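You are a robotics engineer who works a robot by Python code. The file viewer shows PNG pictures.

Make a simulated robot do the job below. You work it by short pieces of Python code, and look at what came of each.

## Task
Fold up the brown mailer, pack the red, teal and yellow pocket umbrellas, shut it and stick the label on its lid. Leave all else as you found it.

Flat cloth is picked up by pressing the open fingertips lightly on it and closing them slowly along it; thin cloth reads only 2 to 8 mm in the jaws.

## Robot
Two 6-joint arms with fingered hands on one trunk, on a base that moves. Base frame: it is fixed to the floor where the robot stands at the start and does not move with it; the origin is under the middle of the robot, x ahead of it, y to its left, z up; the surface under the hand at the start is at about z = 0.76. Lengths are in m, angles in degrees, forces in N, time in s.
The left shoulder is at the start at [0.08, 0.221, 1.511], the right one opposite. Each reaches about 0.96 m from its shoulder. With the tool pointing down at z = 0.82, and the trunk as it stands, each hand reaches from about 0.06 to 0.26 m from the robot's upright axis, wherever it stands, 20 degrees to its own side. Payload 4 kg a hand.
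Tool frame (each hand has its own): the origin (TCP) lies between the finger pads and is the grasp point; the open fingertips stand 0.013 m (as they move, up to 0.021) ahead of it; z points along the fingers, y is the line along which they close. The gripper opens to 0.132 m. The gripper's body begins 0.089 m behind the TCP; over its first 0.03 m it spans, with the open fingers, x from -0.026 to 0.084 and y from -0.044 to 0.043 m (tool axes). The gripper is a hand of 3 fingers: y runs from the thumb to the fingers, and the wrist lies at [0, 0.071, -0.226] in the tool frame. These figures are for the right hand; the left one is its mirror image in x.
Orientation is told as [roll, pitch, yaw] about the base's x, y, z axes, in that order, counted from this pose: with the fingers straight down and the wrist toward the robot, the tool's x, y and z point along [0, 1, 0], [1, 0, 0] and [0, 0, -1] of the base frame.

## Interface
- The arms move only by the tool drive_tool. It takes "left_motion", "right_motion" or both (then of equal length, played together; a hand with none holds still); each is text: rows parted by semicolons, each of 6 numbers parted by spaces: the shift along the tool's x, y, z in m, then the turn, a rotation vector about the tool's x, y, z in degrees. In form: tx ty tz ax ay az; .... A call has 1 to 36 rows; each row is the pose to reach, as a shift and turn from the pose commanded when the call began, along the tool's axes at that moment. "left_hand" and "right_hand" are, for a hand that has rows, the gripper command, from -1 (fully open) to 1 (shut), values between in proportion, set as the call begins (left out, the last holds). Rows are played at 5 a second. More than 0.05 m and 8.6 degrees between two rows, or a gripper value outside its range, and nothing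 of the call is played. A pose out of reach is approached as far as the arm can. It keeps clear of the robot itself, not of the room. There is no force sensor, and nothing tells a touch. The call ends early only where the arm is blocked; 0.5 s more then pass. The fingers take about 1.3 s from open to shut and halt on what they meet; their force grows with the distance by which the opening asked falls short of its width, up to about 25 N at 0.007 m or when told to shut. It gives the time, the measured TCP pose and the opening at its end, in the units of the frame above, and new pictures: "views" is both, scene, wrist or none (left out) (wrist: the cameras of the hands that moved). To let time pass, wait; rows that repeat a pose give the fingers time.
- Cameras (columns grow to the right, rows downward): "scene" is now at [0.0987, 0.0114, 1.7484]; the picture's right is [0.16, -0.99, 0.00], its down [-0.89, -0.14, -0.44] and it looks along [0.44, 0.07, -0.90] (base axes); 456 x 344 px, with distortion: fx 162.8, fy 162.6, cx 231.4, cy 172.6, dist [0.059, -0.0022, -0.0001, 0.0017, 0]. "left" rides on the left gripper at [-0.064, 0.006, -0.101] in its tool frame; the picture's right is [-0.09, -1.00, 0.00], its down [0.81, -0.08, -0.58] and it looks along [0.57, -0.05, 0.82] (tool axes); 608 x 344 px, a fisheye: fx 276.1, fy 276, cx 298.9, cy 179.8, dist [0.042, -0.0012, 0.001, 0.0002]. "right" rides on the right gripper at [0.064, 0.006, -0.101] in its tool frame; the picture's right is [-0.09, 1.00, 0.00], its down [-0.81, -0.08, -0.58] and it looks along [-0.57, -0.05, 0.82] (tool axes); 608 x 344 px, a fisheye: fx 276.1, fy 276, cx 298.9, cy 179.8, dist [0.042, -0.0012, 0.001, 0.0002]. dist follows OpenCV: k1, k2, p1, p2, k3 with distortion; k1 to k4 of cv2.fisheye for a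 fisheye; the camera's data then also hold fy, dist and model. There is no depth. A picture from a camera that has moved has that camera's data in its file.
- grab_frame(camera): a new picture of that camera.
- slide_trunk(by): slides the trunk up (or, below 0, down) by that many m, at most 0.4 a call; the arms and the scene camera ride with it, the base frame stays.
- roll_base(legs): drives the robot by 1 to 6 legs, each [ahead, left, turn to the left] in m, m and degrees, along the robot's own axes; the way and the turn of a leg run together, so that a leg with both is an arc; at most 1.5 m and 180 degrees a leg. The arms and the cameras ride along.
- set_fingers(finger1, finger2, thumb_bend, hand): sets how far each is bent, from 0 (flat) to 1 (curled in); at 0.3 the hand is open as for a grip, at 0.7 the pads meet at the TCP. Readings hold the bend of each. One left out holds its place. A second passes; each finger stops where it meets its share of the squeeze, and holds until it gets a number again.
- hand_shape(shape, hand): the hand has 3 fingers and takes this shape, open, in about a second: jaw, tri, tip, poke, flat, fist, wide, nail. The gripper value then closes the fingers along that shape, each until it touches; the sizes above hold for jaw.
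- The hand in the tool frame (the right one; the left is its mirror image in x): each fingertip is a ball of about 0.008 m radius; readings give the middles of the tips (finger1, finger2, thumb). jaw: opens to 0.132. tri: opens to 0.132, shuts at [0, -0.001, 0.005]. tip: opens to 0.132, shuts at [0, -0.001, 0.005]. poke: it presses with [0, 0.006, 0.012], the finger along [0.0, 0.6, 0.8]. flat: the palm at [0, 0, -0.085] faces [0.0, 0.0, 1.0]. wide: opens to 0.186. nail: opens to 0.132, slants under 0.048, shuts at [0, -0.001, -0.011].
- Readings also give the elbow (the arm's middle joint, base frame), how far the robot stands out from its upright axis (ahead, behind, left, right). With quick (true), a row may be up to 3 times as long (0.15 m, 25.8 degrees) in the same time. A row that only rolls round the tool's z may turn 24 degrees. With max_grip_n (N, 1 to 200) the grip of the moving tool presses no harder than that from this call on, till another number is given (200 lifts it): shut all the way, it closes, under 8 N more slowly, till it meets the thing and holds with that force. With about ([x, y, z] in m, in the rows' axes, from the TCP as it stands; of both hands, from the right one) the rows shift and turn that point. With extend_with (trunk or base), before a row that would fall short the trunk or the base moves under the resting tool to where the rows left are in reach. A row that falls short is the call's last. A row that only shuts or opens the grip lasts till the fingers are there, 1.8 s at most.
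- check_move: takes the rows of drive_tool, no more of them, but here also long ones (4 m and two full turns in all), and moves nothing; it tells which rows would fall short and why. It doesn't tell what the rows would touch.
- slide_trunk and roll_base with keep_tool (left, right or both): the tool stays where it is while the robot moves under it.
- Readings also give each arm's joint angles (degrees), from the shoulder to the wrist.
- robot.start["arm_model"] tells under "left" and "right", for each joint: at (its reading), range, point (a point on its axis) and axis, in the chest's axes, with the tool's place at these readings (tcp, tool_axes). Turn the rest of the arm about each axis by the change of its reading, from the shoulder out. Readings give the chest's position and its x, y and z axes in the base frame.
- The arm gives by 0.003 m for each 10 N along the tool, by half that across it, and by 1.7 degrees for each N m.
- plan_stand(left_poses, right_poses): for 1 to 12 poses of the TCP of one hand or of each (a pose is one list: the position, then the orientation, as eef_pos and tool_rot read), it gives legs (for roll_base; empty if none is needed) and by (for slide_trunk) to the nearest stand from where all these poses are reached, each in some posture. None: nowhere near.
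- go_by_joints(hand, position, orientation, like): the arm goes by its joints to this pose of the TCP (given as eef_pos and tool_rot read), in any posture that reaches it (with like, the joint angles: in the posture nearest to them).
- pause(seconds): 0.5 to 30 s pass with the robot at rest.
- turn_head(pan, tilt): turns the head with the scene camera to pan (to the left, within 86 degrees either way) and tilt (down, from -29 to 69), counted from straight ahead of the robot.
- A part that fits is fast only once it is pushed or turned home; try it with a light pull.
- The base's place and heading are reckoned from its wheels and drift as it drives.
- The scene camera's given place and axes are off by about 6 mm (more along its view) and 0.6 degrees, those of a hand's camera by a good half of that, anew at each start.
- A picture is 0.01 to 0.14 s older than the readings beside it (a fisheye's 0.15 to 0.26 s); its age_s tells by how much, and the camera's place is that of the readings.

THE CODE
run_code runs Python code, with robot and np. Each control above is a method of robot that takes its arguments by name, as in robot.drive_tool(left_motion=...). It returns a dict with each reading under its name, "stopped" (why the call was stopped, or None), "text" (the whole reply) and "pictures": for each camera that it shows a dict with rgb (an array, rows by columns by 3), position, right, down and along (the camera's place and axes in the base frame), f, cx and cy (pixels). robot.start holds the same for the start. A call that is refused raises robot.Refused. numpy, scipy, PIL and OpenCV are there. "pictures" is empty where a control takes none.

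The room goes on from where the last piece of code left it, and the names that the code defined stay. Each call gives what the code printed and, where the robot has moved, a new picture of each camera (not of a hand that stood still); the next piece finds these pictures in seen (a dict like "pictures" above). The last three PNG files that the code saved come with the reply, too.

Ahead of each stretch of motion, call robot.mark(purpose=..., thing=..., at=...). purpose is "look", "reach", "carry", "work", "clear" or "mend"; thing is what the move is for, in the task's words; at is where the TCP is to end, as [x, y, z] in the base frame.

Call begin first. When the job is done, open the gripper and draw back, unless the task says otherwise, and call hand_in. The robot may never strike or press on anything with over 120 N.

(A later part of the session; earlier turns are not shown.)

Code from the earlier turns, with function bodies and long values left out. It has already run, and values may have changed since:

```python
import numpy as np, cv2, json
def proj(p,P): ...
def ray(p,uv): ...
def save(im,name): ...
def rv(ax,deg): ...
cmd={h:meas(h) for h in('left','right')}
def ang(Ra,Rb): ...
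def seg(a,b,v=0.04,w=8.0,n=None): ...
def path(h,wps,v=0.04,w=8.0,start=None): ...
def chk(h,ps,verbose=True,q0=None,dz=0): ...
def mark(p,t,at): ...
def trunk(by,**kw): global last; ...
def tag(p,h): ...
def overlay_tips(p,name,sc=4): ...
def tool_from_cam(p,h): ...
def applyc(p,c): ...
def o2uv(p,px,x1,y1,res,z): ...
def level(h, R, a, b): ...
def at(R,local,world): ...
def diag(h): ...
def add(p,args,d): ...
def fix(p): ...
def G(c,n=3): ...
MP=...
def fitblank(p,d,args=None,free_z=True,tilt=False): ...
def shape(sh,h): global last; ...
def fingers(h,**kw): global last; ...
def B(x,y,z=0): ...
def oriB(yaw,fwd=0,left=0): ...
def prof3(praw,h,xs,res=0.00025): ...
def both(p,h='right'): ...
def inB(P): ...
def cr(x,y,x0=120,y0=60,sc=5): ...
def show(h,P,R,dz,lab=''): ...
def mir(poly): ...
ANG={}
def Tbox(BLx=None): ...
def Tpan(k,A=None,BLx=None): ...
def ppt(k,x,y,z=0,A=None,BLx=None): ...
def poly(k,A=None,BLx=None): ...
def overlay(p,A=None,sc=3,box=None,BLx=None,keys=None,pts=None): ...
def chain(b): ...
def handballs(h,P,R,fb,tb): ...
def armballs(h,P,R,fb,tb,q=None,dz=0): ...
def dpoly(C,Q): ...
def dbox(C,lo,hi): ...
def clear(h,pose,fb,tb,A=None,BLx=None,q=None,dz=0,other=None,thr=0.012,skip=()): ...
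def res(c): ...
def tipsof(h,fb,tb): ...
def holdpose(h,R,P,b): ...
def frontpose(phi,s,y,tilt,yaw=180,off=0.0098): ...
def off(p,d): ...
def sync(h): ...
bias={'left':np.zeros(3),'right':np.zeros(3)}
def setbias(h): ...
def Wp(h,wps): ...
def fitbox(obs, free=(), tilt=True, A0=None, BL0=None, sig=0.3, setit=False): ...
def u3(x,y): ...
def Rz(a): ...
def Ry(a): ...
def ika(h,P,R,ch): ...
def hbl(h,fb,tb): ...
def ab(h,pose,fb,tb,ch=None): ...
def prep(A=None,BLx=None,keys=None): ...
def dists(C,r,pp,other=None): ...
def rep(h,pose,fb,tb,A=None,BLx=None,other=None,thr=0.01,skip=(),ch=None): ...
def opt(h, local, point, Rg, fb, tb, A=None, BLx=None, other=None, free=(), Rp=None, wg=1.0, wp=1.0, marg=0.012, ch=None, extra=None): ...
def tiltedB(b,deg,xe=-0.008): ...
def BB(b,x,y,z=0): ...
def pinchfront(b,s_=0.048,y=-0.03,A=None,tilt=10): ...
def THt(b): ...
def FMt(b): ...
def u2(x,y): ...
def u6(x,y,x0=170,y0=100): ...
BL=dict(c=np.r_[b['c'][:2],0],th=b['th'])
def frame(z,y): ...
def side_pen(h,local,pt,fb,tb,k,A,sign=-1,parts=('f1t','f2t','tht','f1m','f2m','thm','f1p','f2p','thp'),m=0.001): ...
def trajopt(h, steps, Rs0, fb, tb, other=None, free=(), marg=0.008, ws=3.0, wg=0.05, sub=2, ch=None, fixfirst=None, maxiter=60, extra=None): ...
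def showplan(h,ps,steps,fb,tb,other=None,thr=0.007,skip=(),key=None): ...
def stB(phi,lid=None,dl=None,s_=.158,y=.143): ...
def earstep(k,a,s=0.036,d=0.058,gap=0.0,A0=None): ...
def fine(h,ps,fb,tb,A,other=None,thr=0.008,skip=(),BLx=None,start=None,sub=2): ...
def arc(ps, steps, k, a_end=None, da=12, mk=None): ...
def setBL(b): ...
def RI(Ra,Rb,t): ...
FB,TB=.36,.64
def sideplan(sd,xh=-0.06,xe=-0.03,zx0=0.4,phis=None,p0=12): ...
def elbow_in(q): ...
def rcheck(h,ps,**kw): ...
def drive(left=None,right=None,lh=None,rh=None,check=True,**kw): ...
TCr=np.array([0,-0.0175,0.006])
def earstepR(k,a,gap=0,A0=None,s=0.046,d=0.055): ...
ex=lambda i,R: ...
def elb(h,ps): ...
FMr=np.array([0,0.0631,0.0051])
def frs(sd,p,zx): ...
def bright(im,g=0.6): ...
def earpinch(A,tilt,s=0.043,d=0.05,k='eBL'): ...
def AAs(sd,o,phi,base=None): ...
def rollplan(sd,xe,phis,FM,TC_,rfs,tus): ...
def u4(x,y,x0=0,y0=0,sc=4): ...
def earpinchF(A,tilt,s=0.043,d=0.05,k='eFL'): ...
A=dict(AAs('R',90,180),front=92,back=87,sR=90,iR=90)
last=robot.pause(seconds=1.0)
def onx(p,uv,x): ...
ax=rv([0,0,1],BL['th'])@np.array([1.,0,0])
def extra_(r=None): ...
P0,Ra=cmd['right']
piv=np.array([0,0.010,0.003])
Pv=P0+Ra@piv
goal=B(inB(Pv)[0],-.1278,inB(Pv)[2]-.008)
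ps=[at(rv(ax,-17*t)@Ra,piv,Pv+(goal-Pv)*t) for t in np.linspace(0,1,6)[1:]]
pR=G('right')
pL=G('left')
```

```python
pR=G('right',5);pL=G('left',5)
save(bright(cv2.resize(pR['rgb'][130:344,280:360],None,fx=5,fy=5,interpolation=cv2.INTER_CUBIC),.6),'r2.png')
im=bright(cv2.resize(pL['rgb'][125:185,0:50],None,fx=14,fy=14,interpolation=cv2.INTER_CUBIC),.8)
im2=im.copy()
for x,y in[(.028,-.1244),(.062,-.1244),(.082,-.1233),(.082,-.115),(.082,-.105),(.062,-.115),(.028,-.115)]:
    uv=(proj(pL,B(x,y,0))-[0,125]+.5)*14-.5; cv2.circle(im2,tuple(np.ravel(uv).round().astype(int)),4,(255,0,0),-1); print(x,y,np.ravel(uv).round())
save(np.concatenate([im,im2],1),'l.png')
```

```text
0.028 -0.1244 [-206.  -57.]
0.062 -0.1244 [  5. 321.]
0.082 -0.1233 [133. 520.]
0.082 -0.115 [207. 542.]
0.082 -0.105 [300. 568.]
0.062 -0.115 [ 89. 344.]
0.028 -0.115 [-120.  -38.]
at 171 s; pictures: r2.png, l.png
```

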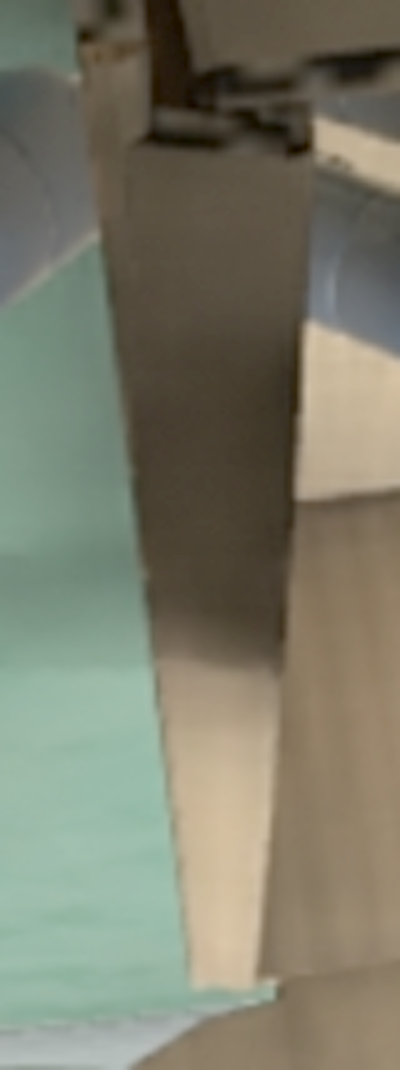

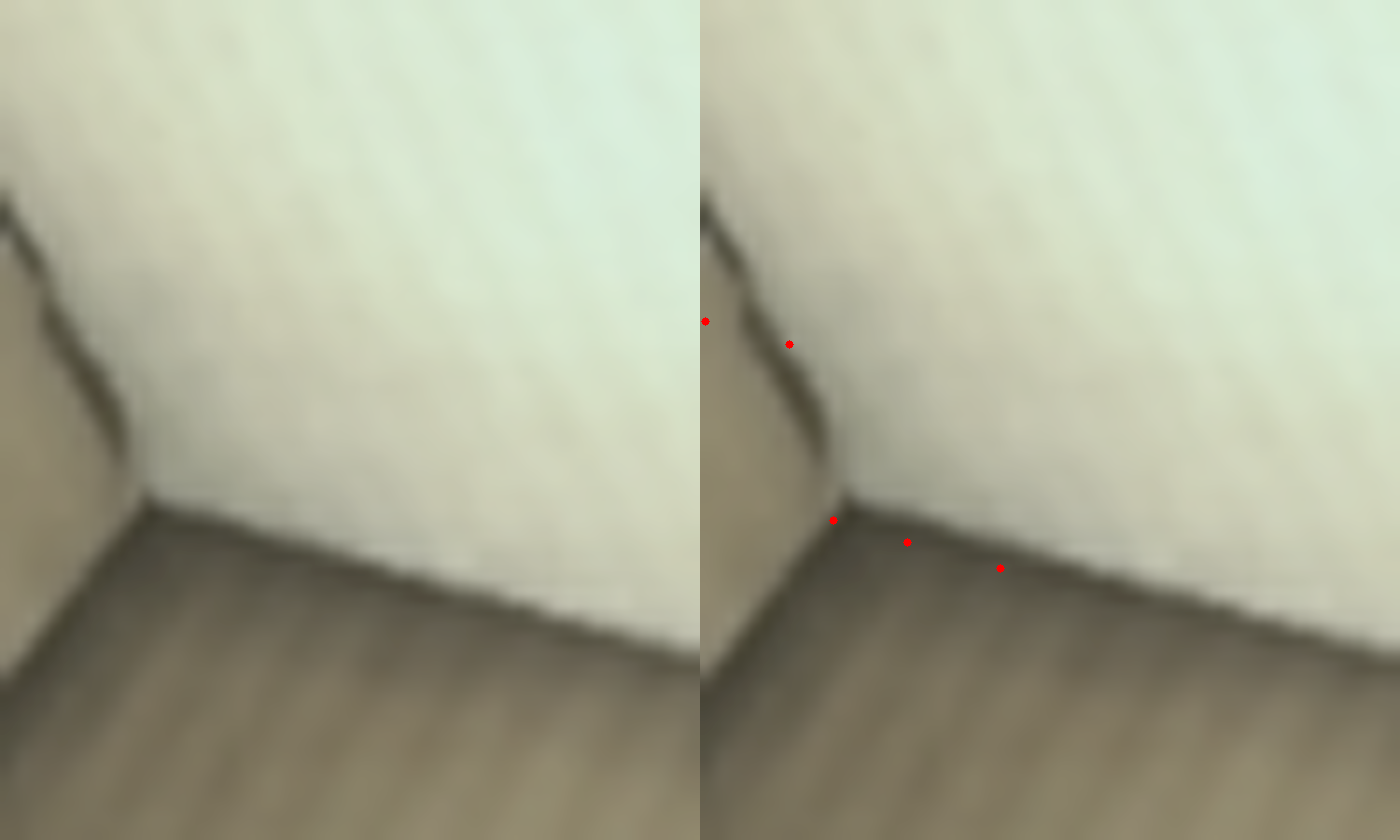

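```python
ANG.update(oR=90,sR=90,iR=90,eBR=90,eFR=90,front=88,back=86)
Ra=cmd['left'][1]; Rl=frs('L',58,0.3); print(ang(Ra,Rl))
W=[off(cmd['left'],[0,0,.004]),(B(-.036,.145,.07),RI(Ra,Rl,.3)),(B(-.036,.16,.088),RI(Ra,Rl,.7)),(B(-.03,.225,.07),Rl)]
ps=path('left',W,v=0.035,w=8); ps=[ps[0]]+ps
othR=ab('right',cmd['right'],.62,.7)
fine('left',ps[1:],.53,.53,ANG,othR,thr=0.008); elb('left',ps)
```

```text
34.175215509087295
0 0.5 arm:wrist=21 q=[-28, -9, 103, -42, -105, -59]
0 1.0 arm:wrist=22 q=[-28, -9, 104, -42, -105, -59]
6 1.0  q=[14, -13, 112, -5, -84, -99]
[(0.06, 0.229), (0.06, 0.229), (0.049, 0.232), (0.04, 0.233), (0.027, 0.232), (0.019, 0.227), (0.02, 0.217), (0.034, 0.21)]
at 171 s; pictures: none, as the robot has not moved
```

```python
mark('clear','front-left ear of the mailer',W[-1][0])
drive(left=ps,lh=0.15)
fingers('left',finger1=FB,finger2=FB,thumb_bend=TB); diag('left'); diag('right')
pL=G('left');pR=G('right')
save(overlay(pL,ANG,2),'l.png')
```

```text
left P=[0.0334 0.2418 0.8323] dP=[-1.3  1.  -0.2] dR=0.3 gap=0.0560 bend=[0.53, 0.53, 0.53] q=[ 14. -13. 112.  -4. -84. -99.]
left P=[0.0333 0.2416 0.8328] dP=[-1.4  0.9  0.3] dR=0.3 gap=0.0694 bend=[0.36, 0.36, 0.64] q=[ 14. -13. 112.  -4. -84. -99.] [[-0.0124, 0.064, 0.0054], [0.0125, 0.0635, 0.005], [-0.0006, -0.02, 0.0039]] None
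left cmd [0.0347 0.2408 0.8325] read [-1.4  0.9  0.3] cam [ 0.1  0.7 -1.6] fk [-2.5 -0.1  1.1] tips [[-0.0124, 0.064, 0.0054], [0.0125, 0.0635, 0.005], [-0.0006, -0.02, 0.0039]] chest [-0.3891  0.0042  1.4102]
right cmd [ 0.0077 -0.1211  0.7875] read [ 0.5 -0.3  1.4] cam [2.2 1.  3.3] fk [-1.  -1.3  2.5] tips [[0.0123, 0.02, 0.0033], [-0.0118, 0.0201, 0.003], [-0.0004, -0.0003, 0.0024]] chest [-0.3891  0.0042  1.4102]
at 174 s; pictures: scene, right, left, l.png
```

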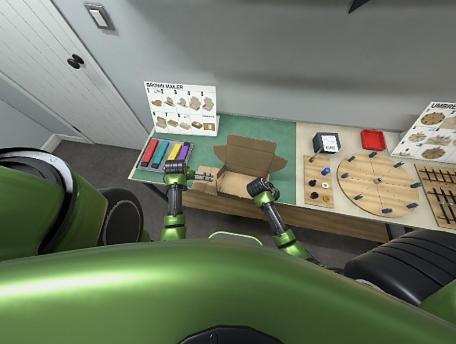

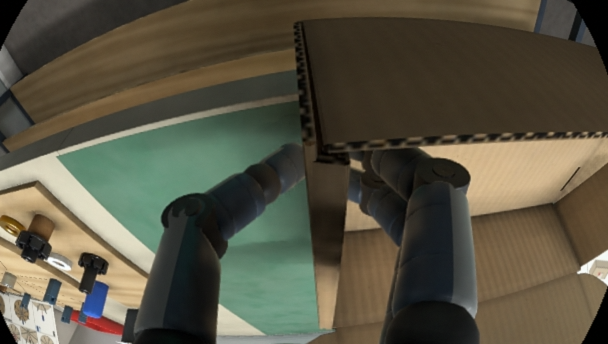

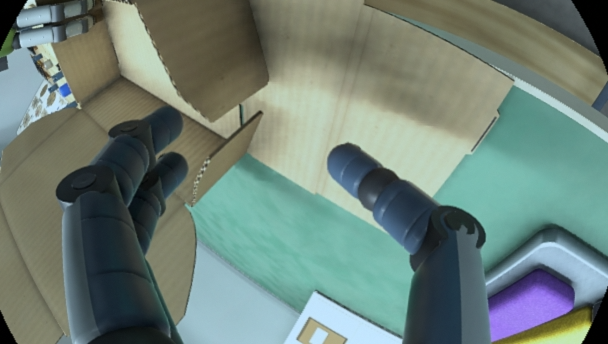

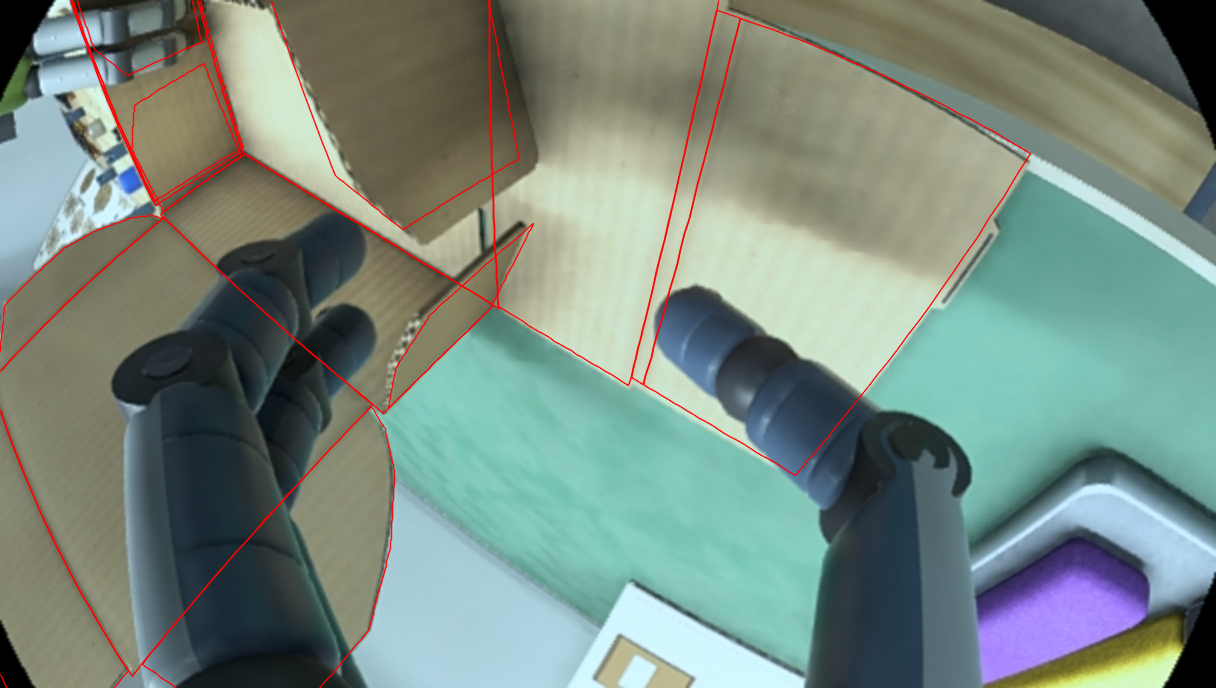

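```python
pR=G('right',5);pL=G('left',5)
save(bright(cv2.resize(pR['rgb'][130:344,285:365],None,fx=5,fy=5,interpolation=cv2.INTER_CUBIC),.6),'r2.png')
save(bright(cv2.resize(pL['rgb'][0:120,20:150],None,fx=8,fy=8,interpolation=cv2.INTER_CUBIC),.8),'l.png')
```

```text
at 174 s; pictures: r2.png, l.png
```

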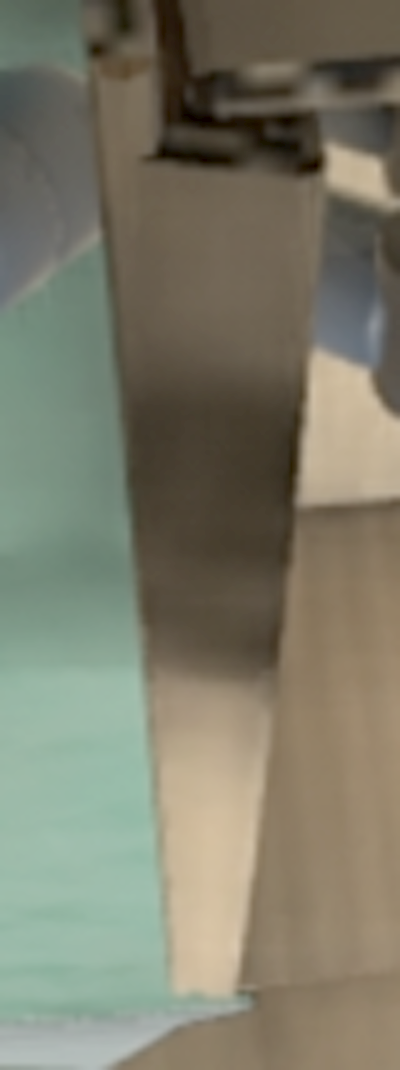

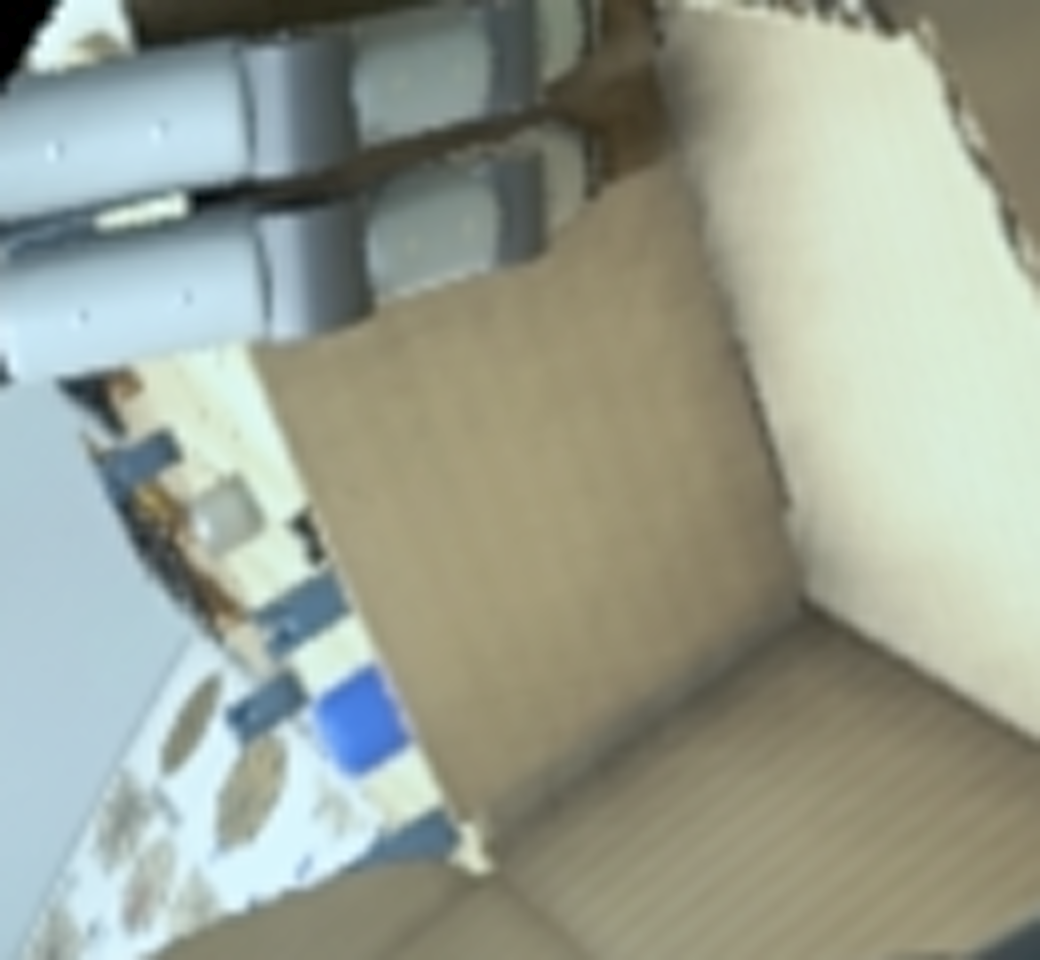

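```python
old=dict(c=BL['c'].copy(),th=BL['th']); new=dict(c=np.array([0.045,0.0145,0]),th=3.6)
def carry(pose,b0,b1,dz=0):
    T=Tbox(b1)@np.linalg.inv(Tbox(b0)); return ((T@np.r_[pose[0],1])[:3]+[0,0,dz],T[:3,:3]@pose[1])
pr=seg(cmd['right'],carry(cmd['right'],old,new,0.003),n=5); chk('right',pr)
BL['c']=new['c']; BL['th']=new['th']
FMl=np.array([0,0.0638,0.0052]); TCl=np.array([0,-0.020,0.004]); FMr_,TCr_=FMr,TCr; FMr,TCr=FMl,TCl
ANG.update(eFL=72,eBL=69)
SPL=sideplan('L',p0=16,zx0=0.45,xh=-0.063); Rh=SPL[0][0][1]; Ra=cmd['left'][1]
hook=off(SPL[0][0],[0,0,-0.011]); pre=at(Rh,FMl,B(-.08,.316,-.012))
print(inB(cmd['left'][0]+Ra@TCl),ang(Ra,Rh))
W=[at(RI(Ra,Rh,.25),TCl,B(-.012,.275,.04)),at(RI(Ra,Rh,.7),TCl,B(-.045,.328,.022)),at(Rh,TCl,B(-.08,.347,-.025)),pre]
bias['left']=np.array([-.0005,.0008,0])
ps=path('left',Wp('left',W),v=0.04,w=7.5)
othR=ab('right',pr[-1],.62,.7)
fine('left',ps+[hook],FB,TB,ANG,othR,thr=0.012,sub=2); elb('left',ps); chk('left',ps)
print(rep('right',pr[-1],.62,.7,ANG,None,None,0.012))
```

```text
right 5 rows; ik err 0.0001 min [ -31.  -10.  102.  -41. -103.  -63.] max [-29. -10. 102. -40. -98. -56.] end [-29. -10. 102. -41. -98. -63.] maxstep 2.0
[0.00703118 0.24111368 0.05615248] 44.3778678601656
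9 0.5 iL:f1t=10 iL:f2t=9 q=[58, 3, 52, 34, -74, -139]
9 1.0 iL:f1m=8 iL:f1t=11 iL:f2m=6 iL:f2t=8 table:f2t=8 q=[55, 2, 52, 36, -71, -137]
[(0.032, 0.203), (0.036, 0.199), (0.045, 0.197), (0.057, 0.202), (0.069, 0.212), (0.079, 0.224), (0.09, 0.245), (0.098, 0.26), (0.11, 0.282)]
left 9 rows; ik err 0.0001 min [  21.  -13.   50.    2.  -88. -141.] max [  62.    5.  110.   33.  -76. -104.] end [  62.    5.   50.   33.  -76. -141.] maxstep 12.0
eFR:f1t=4 eFR:f2t=4 eFR:tht=10 iR:f1t=0 iR:f2t=0 oR:f1t=7 oR:f2t=7 oR:tht=7 q=[-29, -10, 103, -41, -98, -63]
at 174 s; pictures: none, as the robot has not moved
```

```python
mark('carry','the mailer, to let its left side overhang',pr[-1][0])
drive(left=ps,right=pr); diag('left'); diag('right')
pL=G('left');pS=G('scene')
save(overlay(pL,ANG,2,pts=[np.array([-.008,y,.761]) for y in np.arange(0,.5,.03)]),'l.png');save(overlay(pS,ANG,6,box=(180,100,320,220)),'s.png')
```

```text
left P=[-0.0564  0.3454  0.6909] dP=[ 1.3 -0.6  0.4] dR=0.2 gap=0.0696 bend=[0.36, 0.36, 0.64] q=[  62.    4.   52.   33.  -76. -142.]
right P=[ 0.0229 -0.1263  0.7903] dP=[ 0.2 -1.2 -0.2] dR=0.6 gap=0.0112 bend=[0.63, 0.64, 0.7] q=[-29. -10. 103. -41. -98. -63.]
left cmd [-0.0577  0.346   0.6905] read [ 1.3 -0.6  0.4] cam [ 1.  -1.1  0.5] fk [-2.4 -1.6  1.1] tips [[-0.0124, 0.064, 0.0054], [0.0125, 0.0635, 0.005], [-0.0004, -0.0187, 0.0038]] chest [-0.3891  0.0051  1.4095]
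right cmd [ 0.0227 -0.125   0.7905] read [ 0.2 -1.2 -0.2] cam [1.5 0.5 0.3] fk [-1.8 -1.4  0.2] tips [[0.0123, 0.02, 0.0033], [-0.0119, 0.0188, 0.0034], [-0.0004, -0.0013, 0.0037]] chest [-0.3891  0.0051  1.4095]
at 177 s; pictures: scene, right, left, l.png, s.png
```

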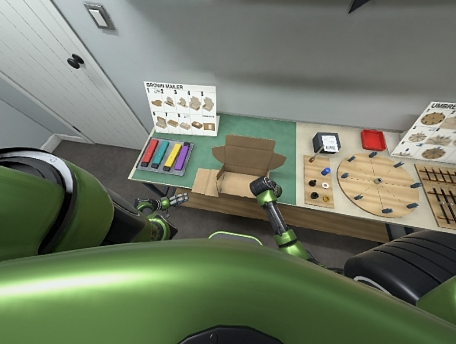

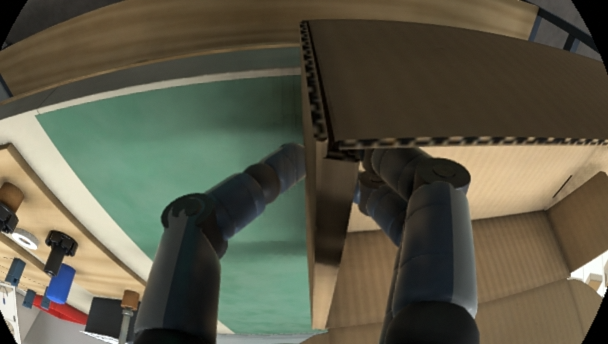

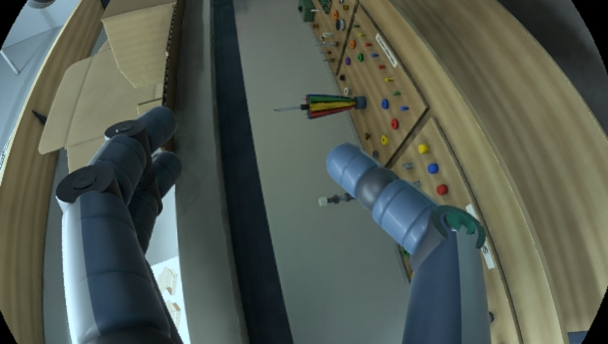

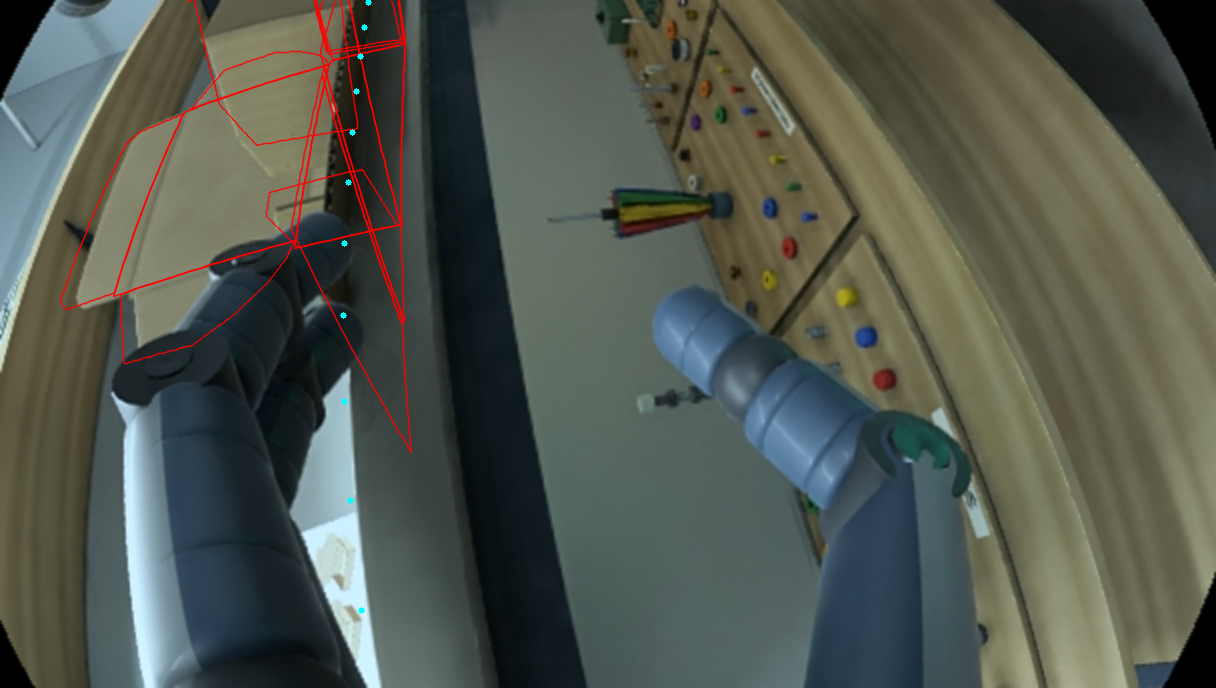

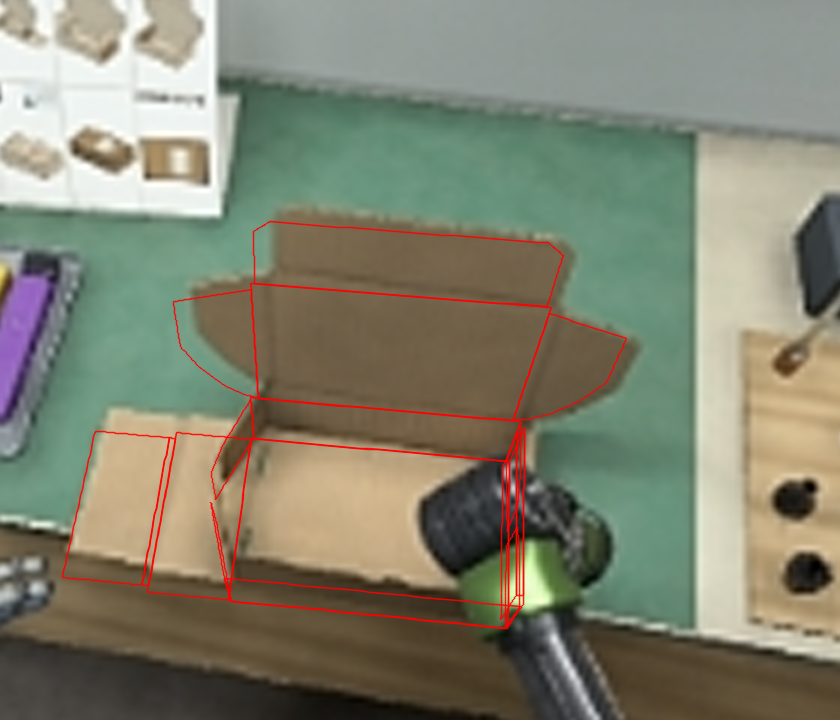

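```python
pR=G('right')
def s6(x,y): return u4(x,y,180,100,6)
ob=[(pS,'iL',(.082,.291),s6(107,408)),(pS,'iL',(-.082,.291),s6(69,553)),(pS,'dL',MP['dLr'],s6(192,287)),(pS,'dR',MP['dRr'],s6(637,342)),
(pR,'base',(-.085,-.131),(304,22)),(pR,'oR',(-.085,-.208),(317,138)),(pR,'oR',(.085,-.208),(315,328)),(pR,'base',MP['slitBL'],(547,211))]
b,A2=fitbox(ob,('back',),tilt=True)
save(overlay(pR,A2,2,BLx=b),'r.png');save(overlay(pL,A2,2,BLx=b,box=(0,0,304,344)),'l.png');save(overlay(pS,A2,6,BLx=b,box=(180,100,320,220)),'s.png')
```

```text
c [0.0507 0.0146 0.0031] th 0.7 tilt [ 0.8 -0.1] {'back': 86.1} res [1.1 2.1 1.7 0.3 1.  0.3 0.6 1.2]
at 177 s; pictures: r.png, l.png, s.png
```

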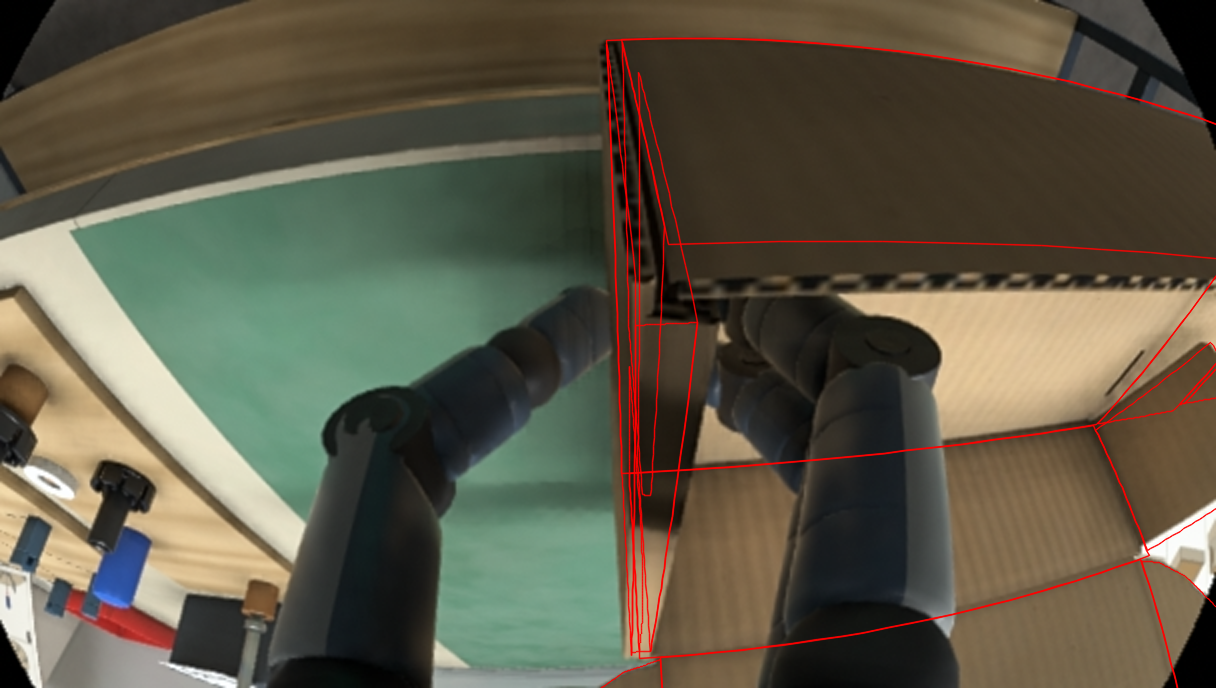

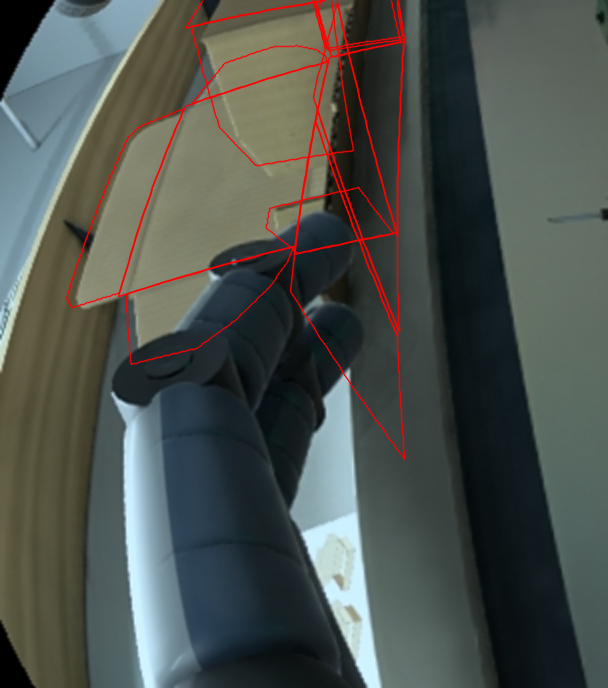

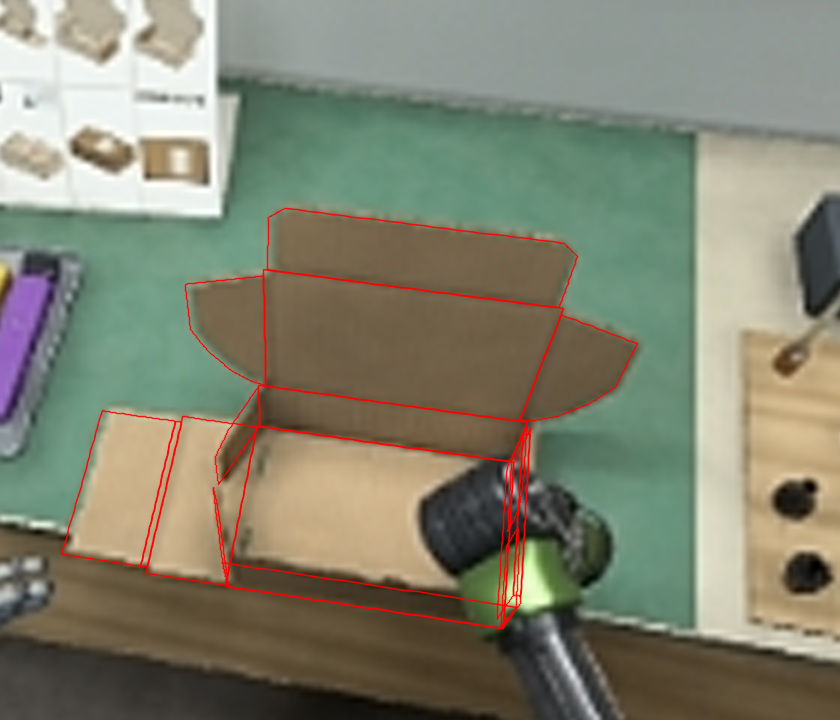

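```python
P0,Ra=cmd['right']; pv=np.array([0,.009,.003])
drive(right=seg(cmd['right'],at(rv([0,0,1],3.5)@Ra,pv,P0+Ra@pv+[-.002,0,0]),n=2))
BL['c']=np.array([0.0435,0.0145,0]); BL['th']=3.3; ANG['front']=90
HRb=at(frs('R',67,0.12),THt(.58),B(0.02,-0.066,0.002)); Ra=cmd['right'][1]
P0=cmd['right'][0]; up0=B(-.028,-.1278,.04)
W=[(up0,Ra),(B(-.02,-.1278,.1),RI(Ra,HRb[1],.3)),(B(0,-.085,.104),RI(Ra,HRb[1],.7)),(B(.015,-.048,.085),HRb[1]),off(HRb,[0,.002,.02]),(HRb[0],HRb[1],.009)]
ps=path('right',W,v=0.04,w=8); ps=[cmd['right']]+ps
fine('right',ps[2:],.58,.58,ANG,None,thr=0.008,skip=('base','table'),start=ps[1]); elb('right',ps)
othR=ab('right',HRb,.58,.58)
p=at(frs('L',88,0.25),[0,0,.005],B(-.028,.1278,.026)); print(rep('left',p,.68,.68,dict(AAs('L',90,180)),None,othR,0.012,skip=('oL','iL','eFL')))
p=at(frs('L',70,0.12),FMl,B(-.03,.064,.06)); print(rep('left',p,FB,TB,dict(AAs('L',90,112)),None,othR,0.012,skip=('oL','iL','eFL')))
```

```text
right P=[ 0.0219 -0.1252  0.7896] dP=[ 0.6 -0.2 -0.9] dR=0.5 gap=0.0113 bend=[0.63, 0.64, 0.7] q=[-29. -12. 104. -41. -96. -65.]
2 1.0 oR:tht=6 sR:tht=6 q=[-24, -6, 113, -31, -106, -75]
3 0.5 iR:tht=7 sR:tht=7 q=[-24, -5, 112, -28, -107, -74]
6 1.0 iR:thp=6 sR:thp=6 q=[-24, 0, 100, -18, -101, -68]
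7 0.5 iR:thp=7 q=[-25, 1, 97, -18, -99, -67]
10 0.5 iR:thp=8 q=[-25, 1, 92, -18, -94, -65]
10 1.0 iR:thp=7 q=[-25, 1, 92, -18, -94, -65]
[(0.046, -0.238), (0.051, -0.236), (0.054, -0.234), (0.06, -0.23), (0.076, -0.222), (0.092, -0.215), (0.103, -0.21), (0.113, -0.205), (0.114, -0.205), (0.117, -0.203), (0.116, -0.203), (0.116, -0.203), (0.117, -0.203)]
 q=[-30, -11, 104, -39, -102, -58]
 q=[-16, -12, 109, -21, -98, -71]
at 178 s; pictures: scene, right
```

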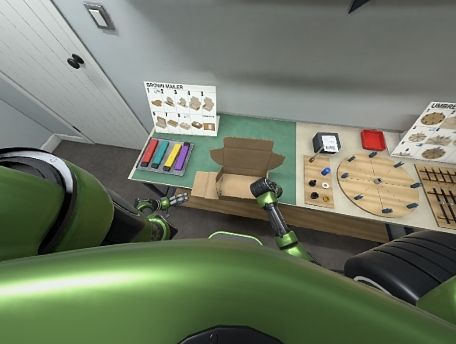

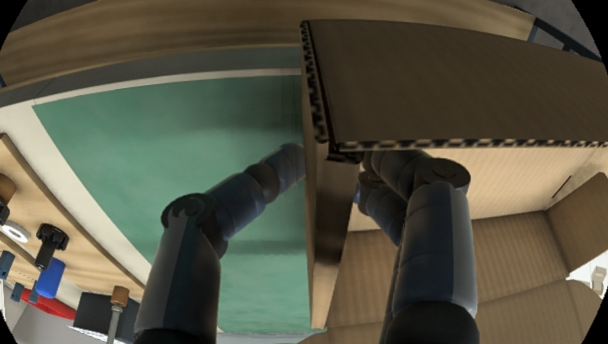

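```python
mark('clear','right side wall of the mailer',W[1][0])
drive(right=ps[:3],rh=0.4); print(last['right_fingertips'])
pR=G('right'); save(overlay(pR,ANG,2),'r.png')
```

```text
right P=[ 0.0278 -0.115   0.8327] dP=[ 0.9 -0.5  0.2] dR=0.6 gap=0.0398 bend=[0.58, 0.58, 0.58] q=[ -27.  -10.  110.  -38. -101.  -71.]
[[0.0126, 0.0284, 0.0049], [-0.0115, 0.0283, 0.0052], [0.0005, -0.0293, 0.0039]]
at 180 s; pictures: scene, right, r.png
```

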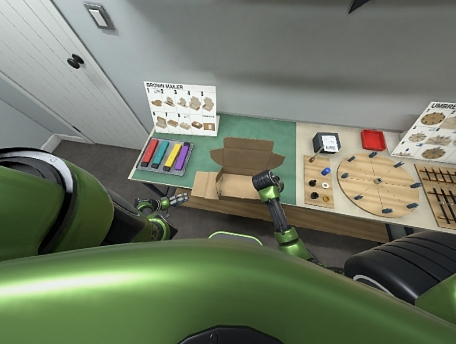

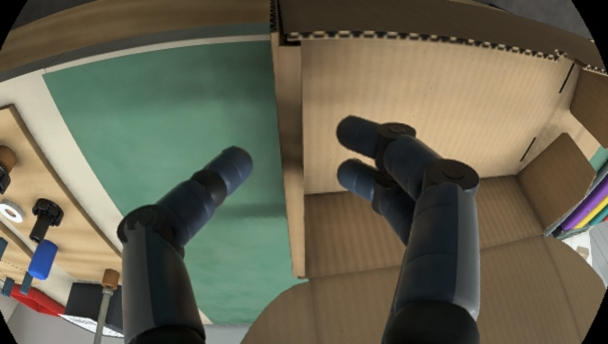

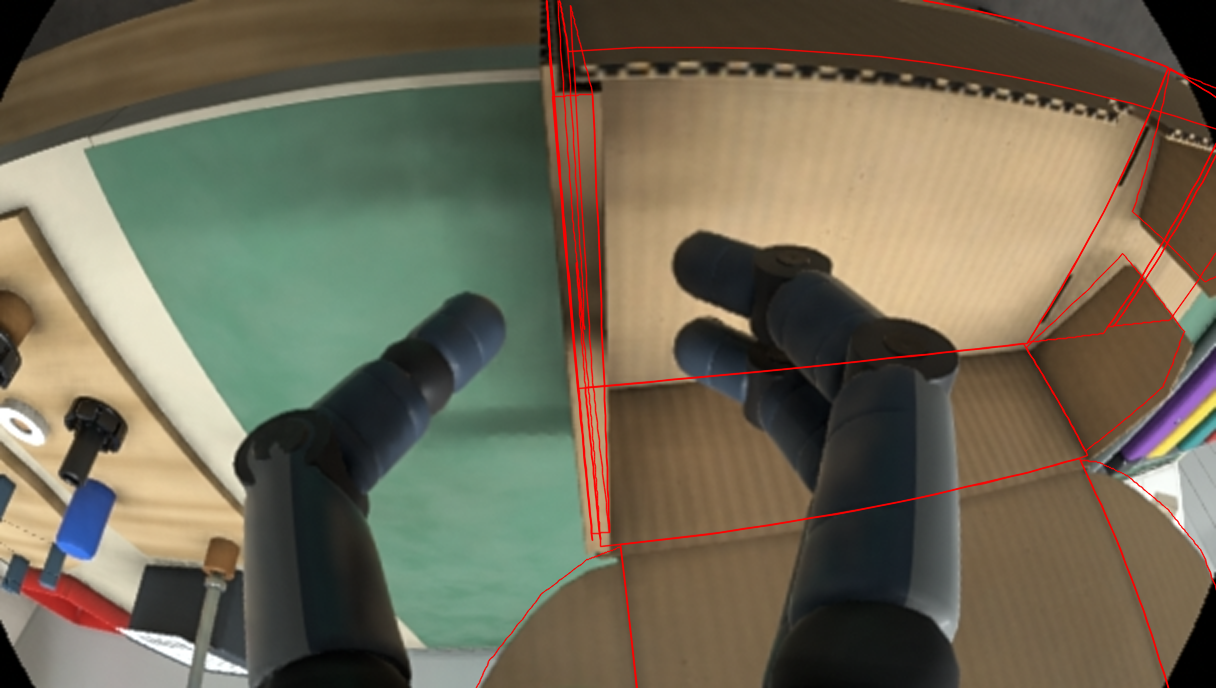

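```python
bias['right']=np.array([.001,0,.001])
mark('work','hold the mailer down by its base',HRb[0])
drive(right=Wp('right',ps[3:])); diag('right')
pR=G('right');pL=G('left');pS=G('scene')
save(overlay(pR,ANG,2),'r.png');save(overlay(pS,ANG,6,box=(180,100,320,220)),'s.png');save(bright(overlay(pL,ANG,3,box=(80,0,260,240),keys=['iL','oL','eFL','front']),.7),'l.png')
```

```text
right P=[ 0.0652 -0.0296  0.7847] dP=[ 0.8 -3.5  6.6] dR=0.9 gap=0.0391 bend=[0.58, 0.58, 0.59] q=[-25.   0.  93. -19. -95. -66.]
right cmd [ 0.0644 -0.0261  0.7781] read [ 0.8 -3.5  6.6] cam [ 1.5 -3.3  7.9] fk [-0.5 -5.5  7.5] tips [[0.0126, 0.0284, 0.0049], [-0.0115, 0.0283, 0.0052], [0.0001, -0.0244, 0.0021]] chest [-0.3896  0.0038  1.4101]
at 183 s; pictures: scene, right, r.png, s.png, l.png
```

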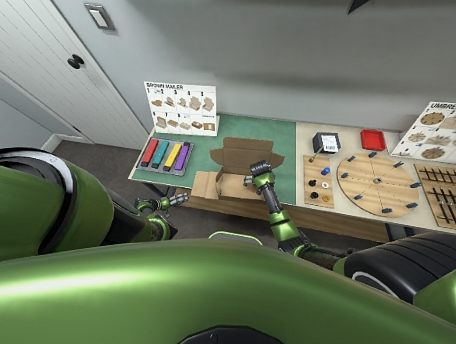

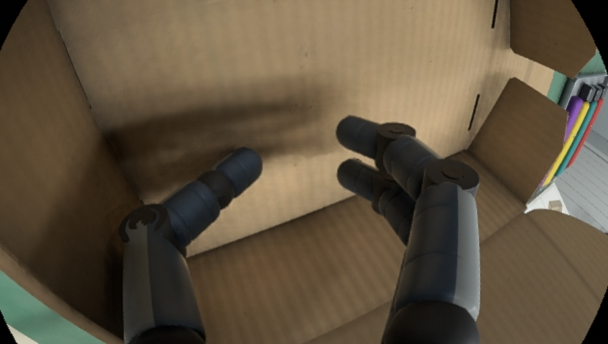

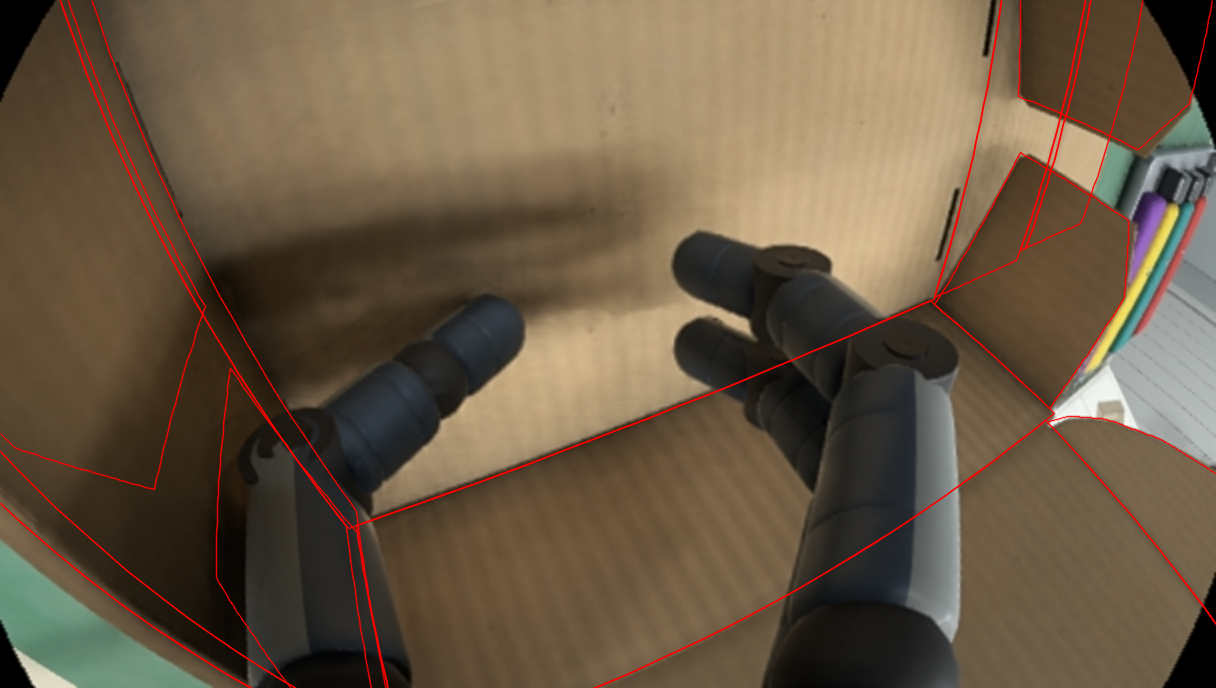

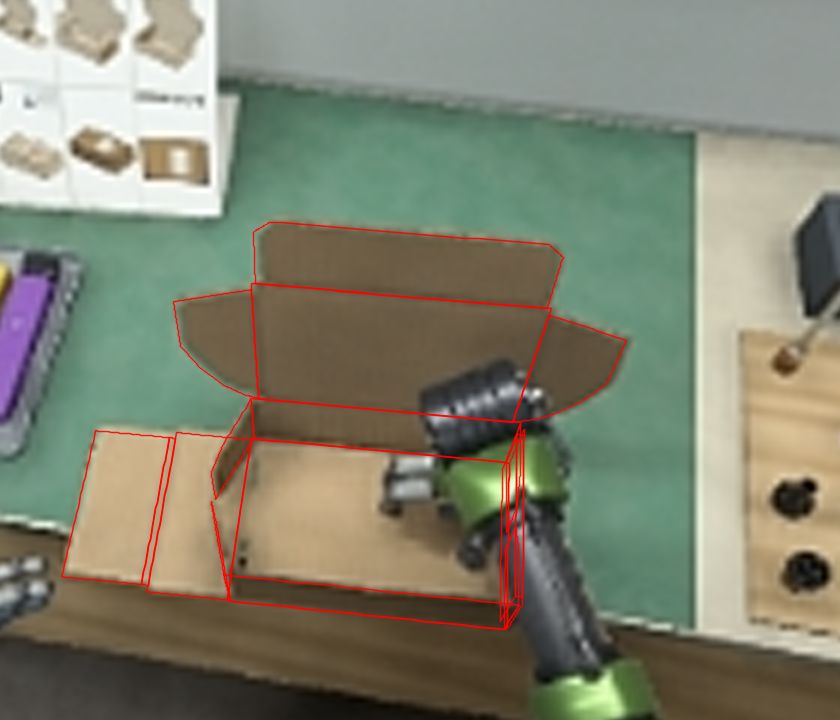

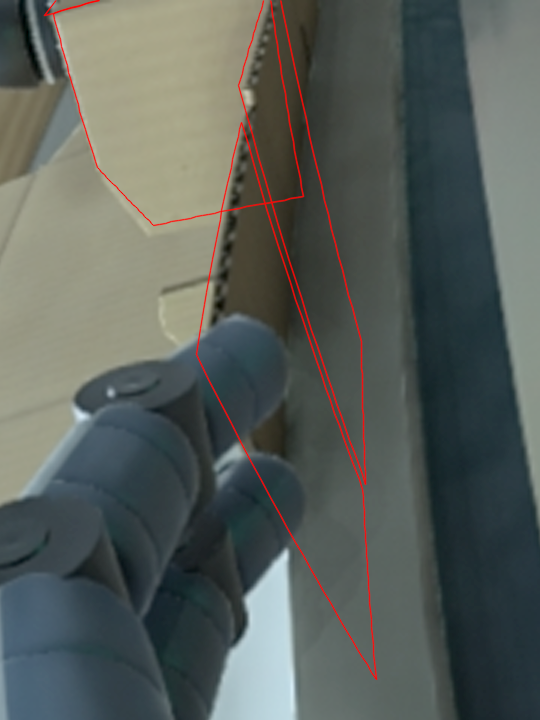

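```python
othR=ab('right',HRb,.58,.58)
SPL=sideplan('L',p0=16,zx0=0.45,xh=-0.064); hook=off(SPL[0][0],[0,0,-0.012])
phis=[10,20,30,40,50,60,70,80,90,99,108,117]
RPL=rollplan('L',-0.03,phis,FMl,TCl,np.interp(phis,[0,60,90,117],[.058,.056,.058,.063]),np.interp(phis,[0,30,60,81,99],[-.033,-.019,-.0125,-.0105,-.0095]))
for p,A in SPL[:11:3]+RPL: print(round(A['oL']),round(A['sL']+A['iL']),'F',inB(p[0]+p[1]@FMl).round(3),'T',inB(p[0]+p[1]@TCl).round(3),rep('left',p,FB,TB,A,None,othR,0.004,skip=('iL',)))
ps=path('left',Wp('left',[hook]+[s_[0] for s_ in SPL[1:11]+RPL[:8]]),v=0.03,w=8.4); elb('left',ps[::3]); print(len(ps))
mark('work','raise the left side wall and roll its inner wall over',ps[-1][0])
drive(left=ps); diag('left')
A=RPL[7][1]
pR=G('right');pL=G('left')
save(overlay(pL,A,2,keys=['oL','sL','iL','front','back','base']),'l.png');save(bright(overlay(pR,A,3,box=(380,0,608,260),keys=['oL','iL','eFL','eBL']),.7),'r.png')
```

```text
0 0 F [-0.064  0.272 -0.01 ] T [-0.064  0.297 -0.091]  q=[55, 0, 56, 35, -74, -136]
27 0 F [-0.064  0.262  0.055] T [-0.064  0.286 -0.025]  q=[51, -4, 75, 31, -87, -129]
54 0 F [-0.052  0.223  0.108] T [-0.052  0.247  0.028]  q=[42, -6, 87, 31, -96, -121]
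81 0 F [-0.036  0.164  0.138] T [-0.036  0.188  0.058]  q=[30, -6, 92, 31, -99, -113]
90 10 F [-0.03   0.129  0.142] T [-0.03   0.16   0.064]  q=[22, -7, 97, 28, -98, -107]
90 20 F [-0.03   0.118  0.14 ] T [-0.03   0.156  0.065]  q=[19, -9, 101, 24, -98, -103]
90 30 F [-0.03   0.108  0.137] T [-0.03   0.151  0.065]  q=[16, -10, 104, 20, -96, -100]
90 40 F [-0.03   0.098  0.132] T [-0.03   0.149  0.065]  q=[12, -12, 108, 14, -96, -95]
90 50 F [-0.03   0.089  0.125] T [-0.03   0.147  0.064]  q=[7, -12, 111, 8, -96, -91]
90 60 F [-0.03   0.082  0.117] T [-0.03   0.144  0.061] oL:tht=3 q=[3, -13, 112, 3, -95, -87]
90 70 F [-0.03   0.075  0.108] T [-0.03   0.143  0.059] oL:tht=2 q=[-2, -13, 114, -4, -96, -82]
90 80 F [-0.03   0.07   0.098] T [-0.03   0.142  0.056] eFL:tht=4 oL:tht=1 q=[-7, -13, 114, -10, -96, -78]
90 90 F [-0.03   0.067  0.087] T [-0.03   0.142  0.05 ] eFL:tht=3 oL:tht=0 q=[-10, -13, 113, -14, -97, -76]
90 99 F [-0.03   0.064  0.077] T [-0.03   0.141  0.043] eFL:tht=3 oL:tht=0 q=[-13, -13, 111, -17, -98, -74]
90 108 F [-0.03   0.063  0.067] T [-0.03   0.141  0.035] eFL:tht=3 oL:tht=0 q=[-14, -12, 110, -18, -97, -72]
90 117 F [-0.03   0.064  0.056] T [-0.03   0.141  0.023] eFL:tht=3 oL:tht=0 q=[-13, -13, 108, -17, -94, -73]
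[(0.108, 0.272), (0.094, 0.244), (0.078, 0.223), (0.073, 0.218), (0.08, 0.222), (0.049, 0.212), (0.029, 0.218)]
21
left P=[0.0037 0.1407 0.8344] dP=[-2.4  1.8  2.6] dR=0.4 gap=0.0621 bend=[0.36, 0.36, 0.65] q=[ -7. -14. 114. -10. -96. -78.]
left cmd [0.0061 0.1389 0.8318] read [-2.4  1.8  2.6] cam [-2.   0.9  1. ] fk [-3.2  0.1  3.2] tips [[-0.0124, 0.064, 0.0054], [0.0125, 0.0635, 0.005], [0.0006, -0.0122, 0.001]] chest [-0.3909  0.0047  1.4094]
at 188 s; pictures: scene, right, left, l.png, r.png
```

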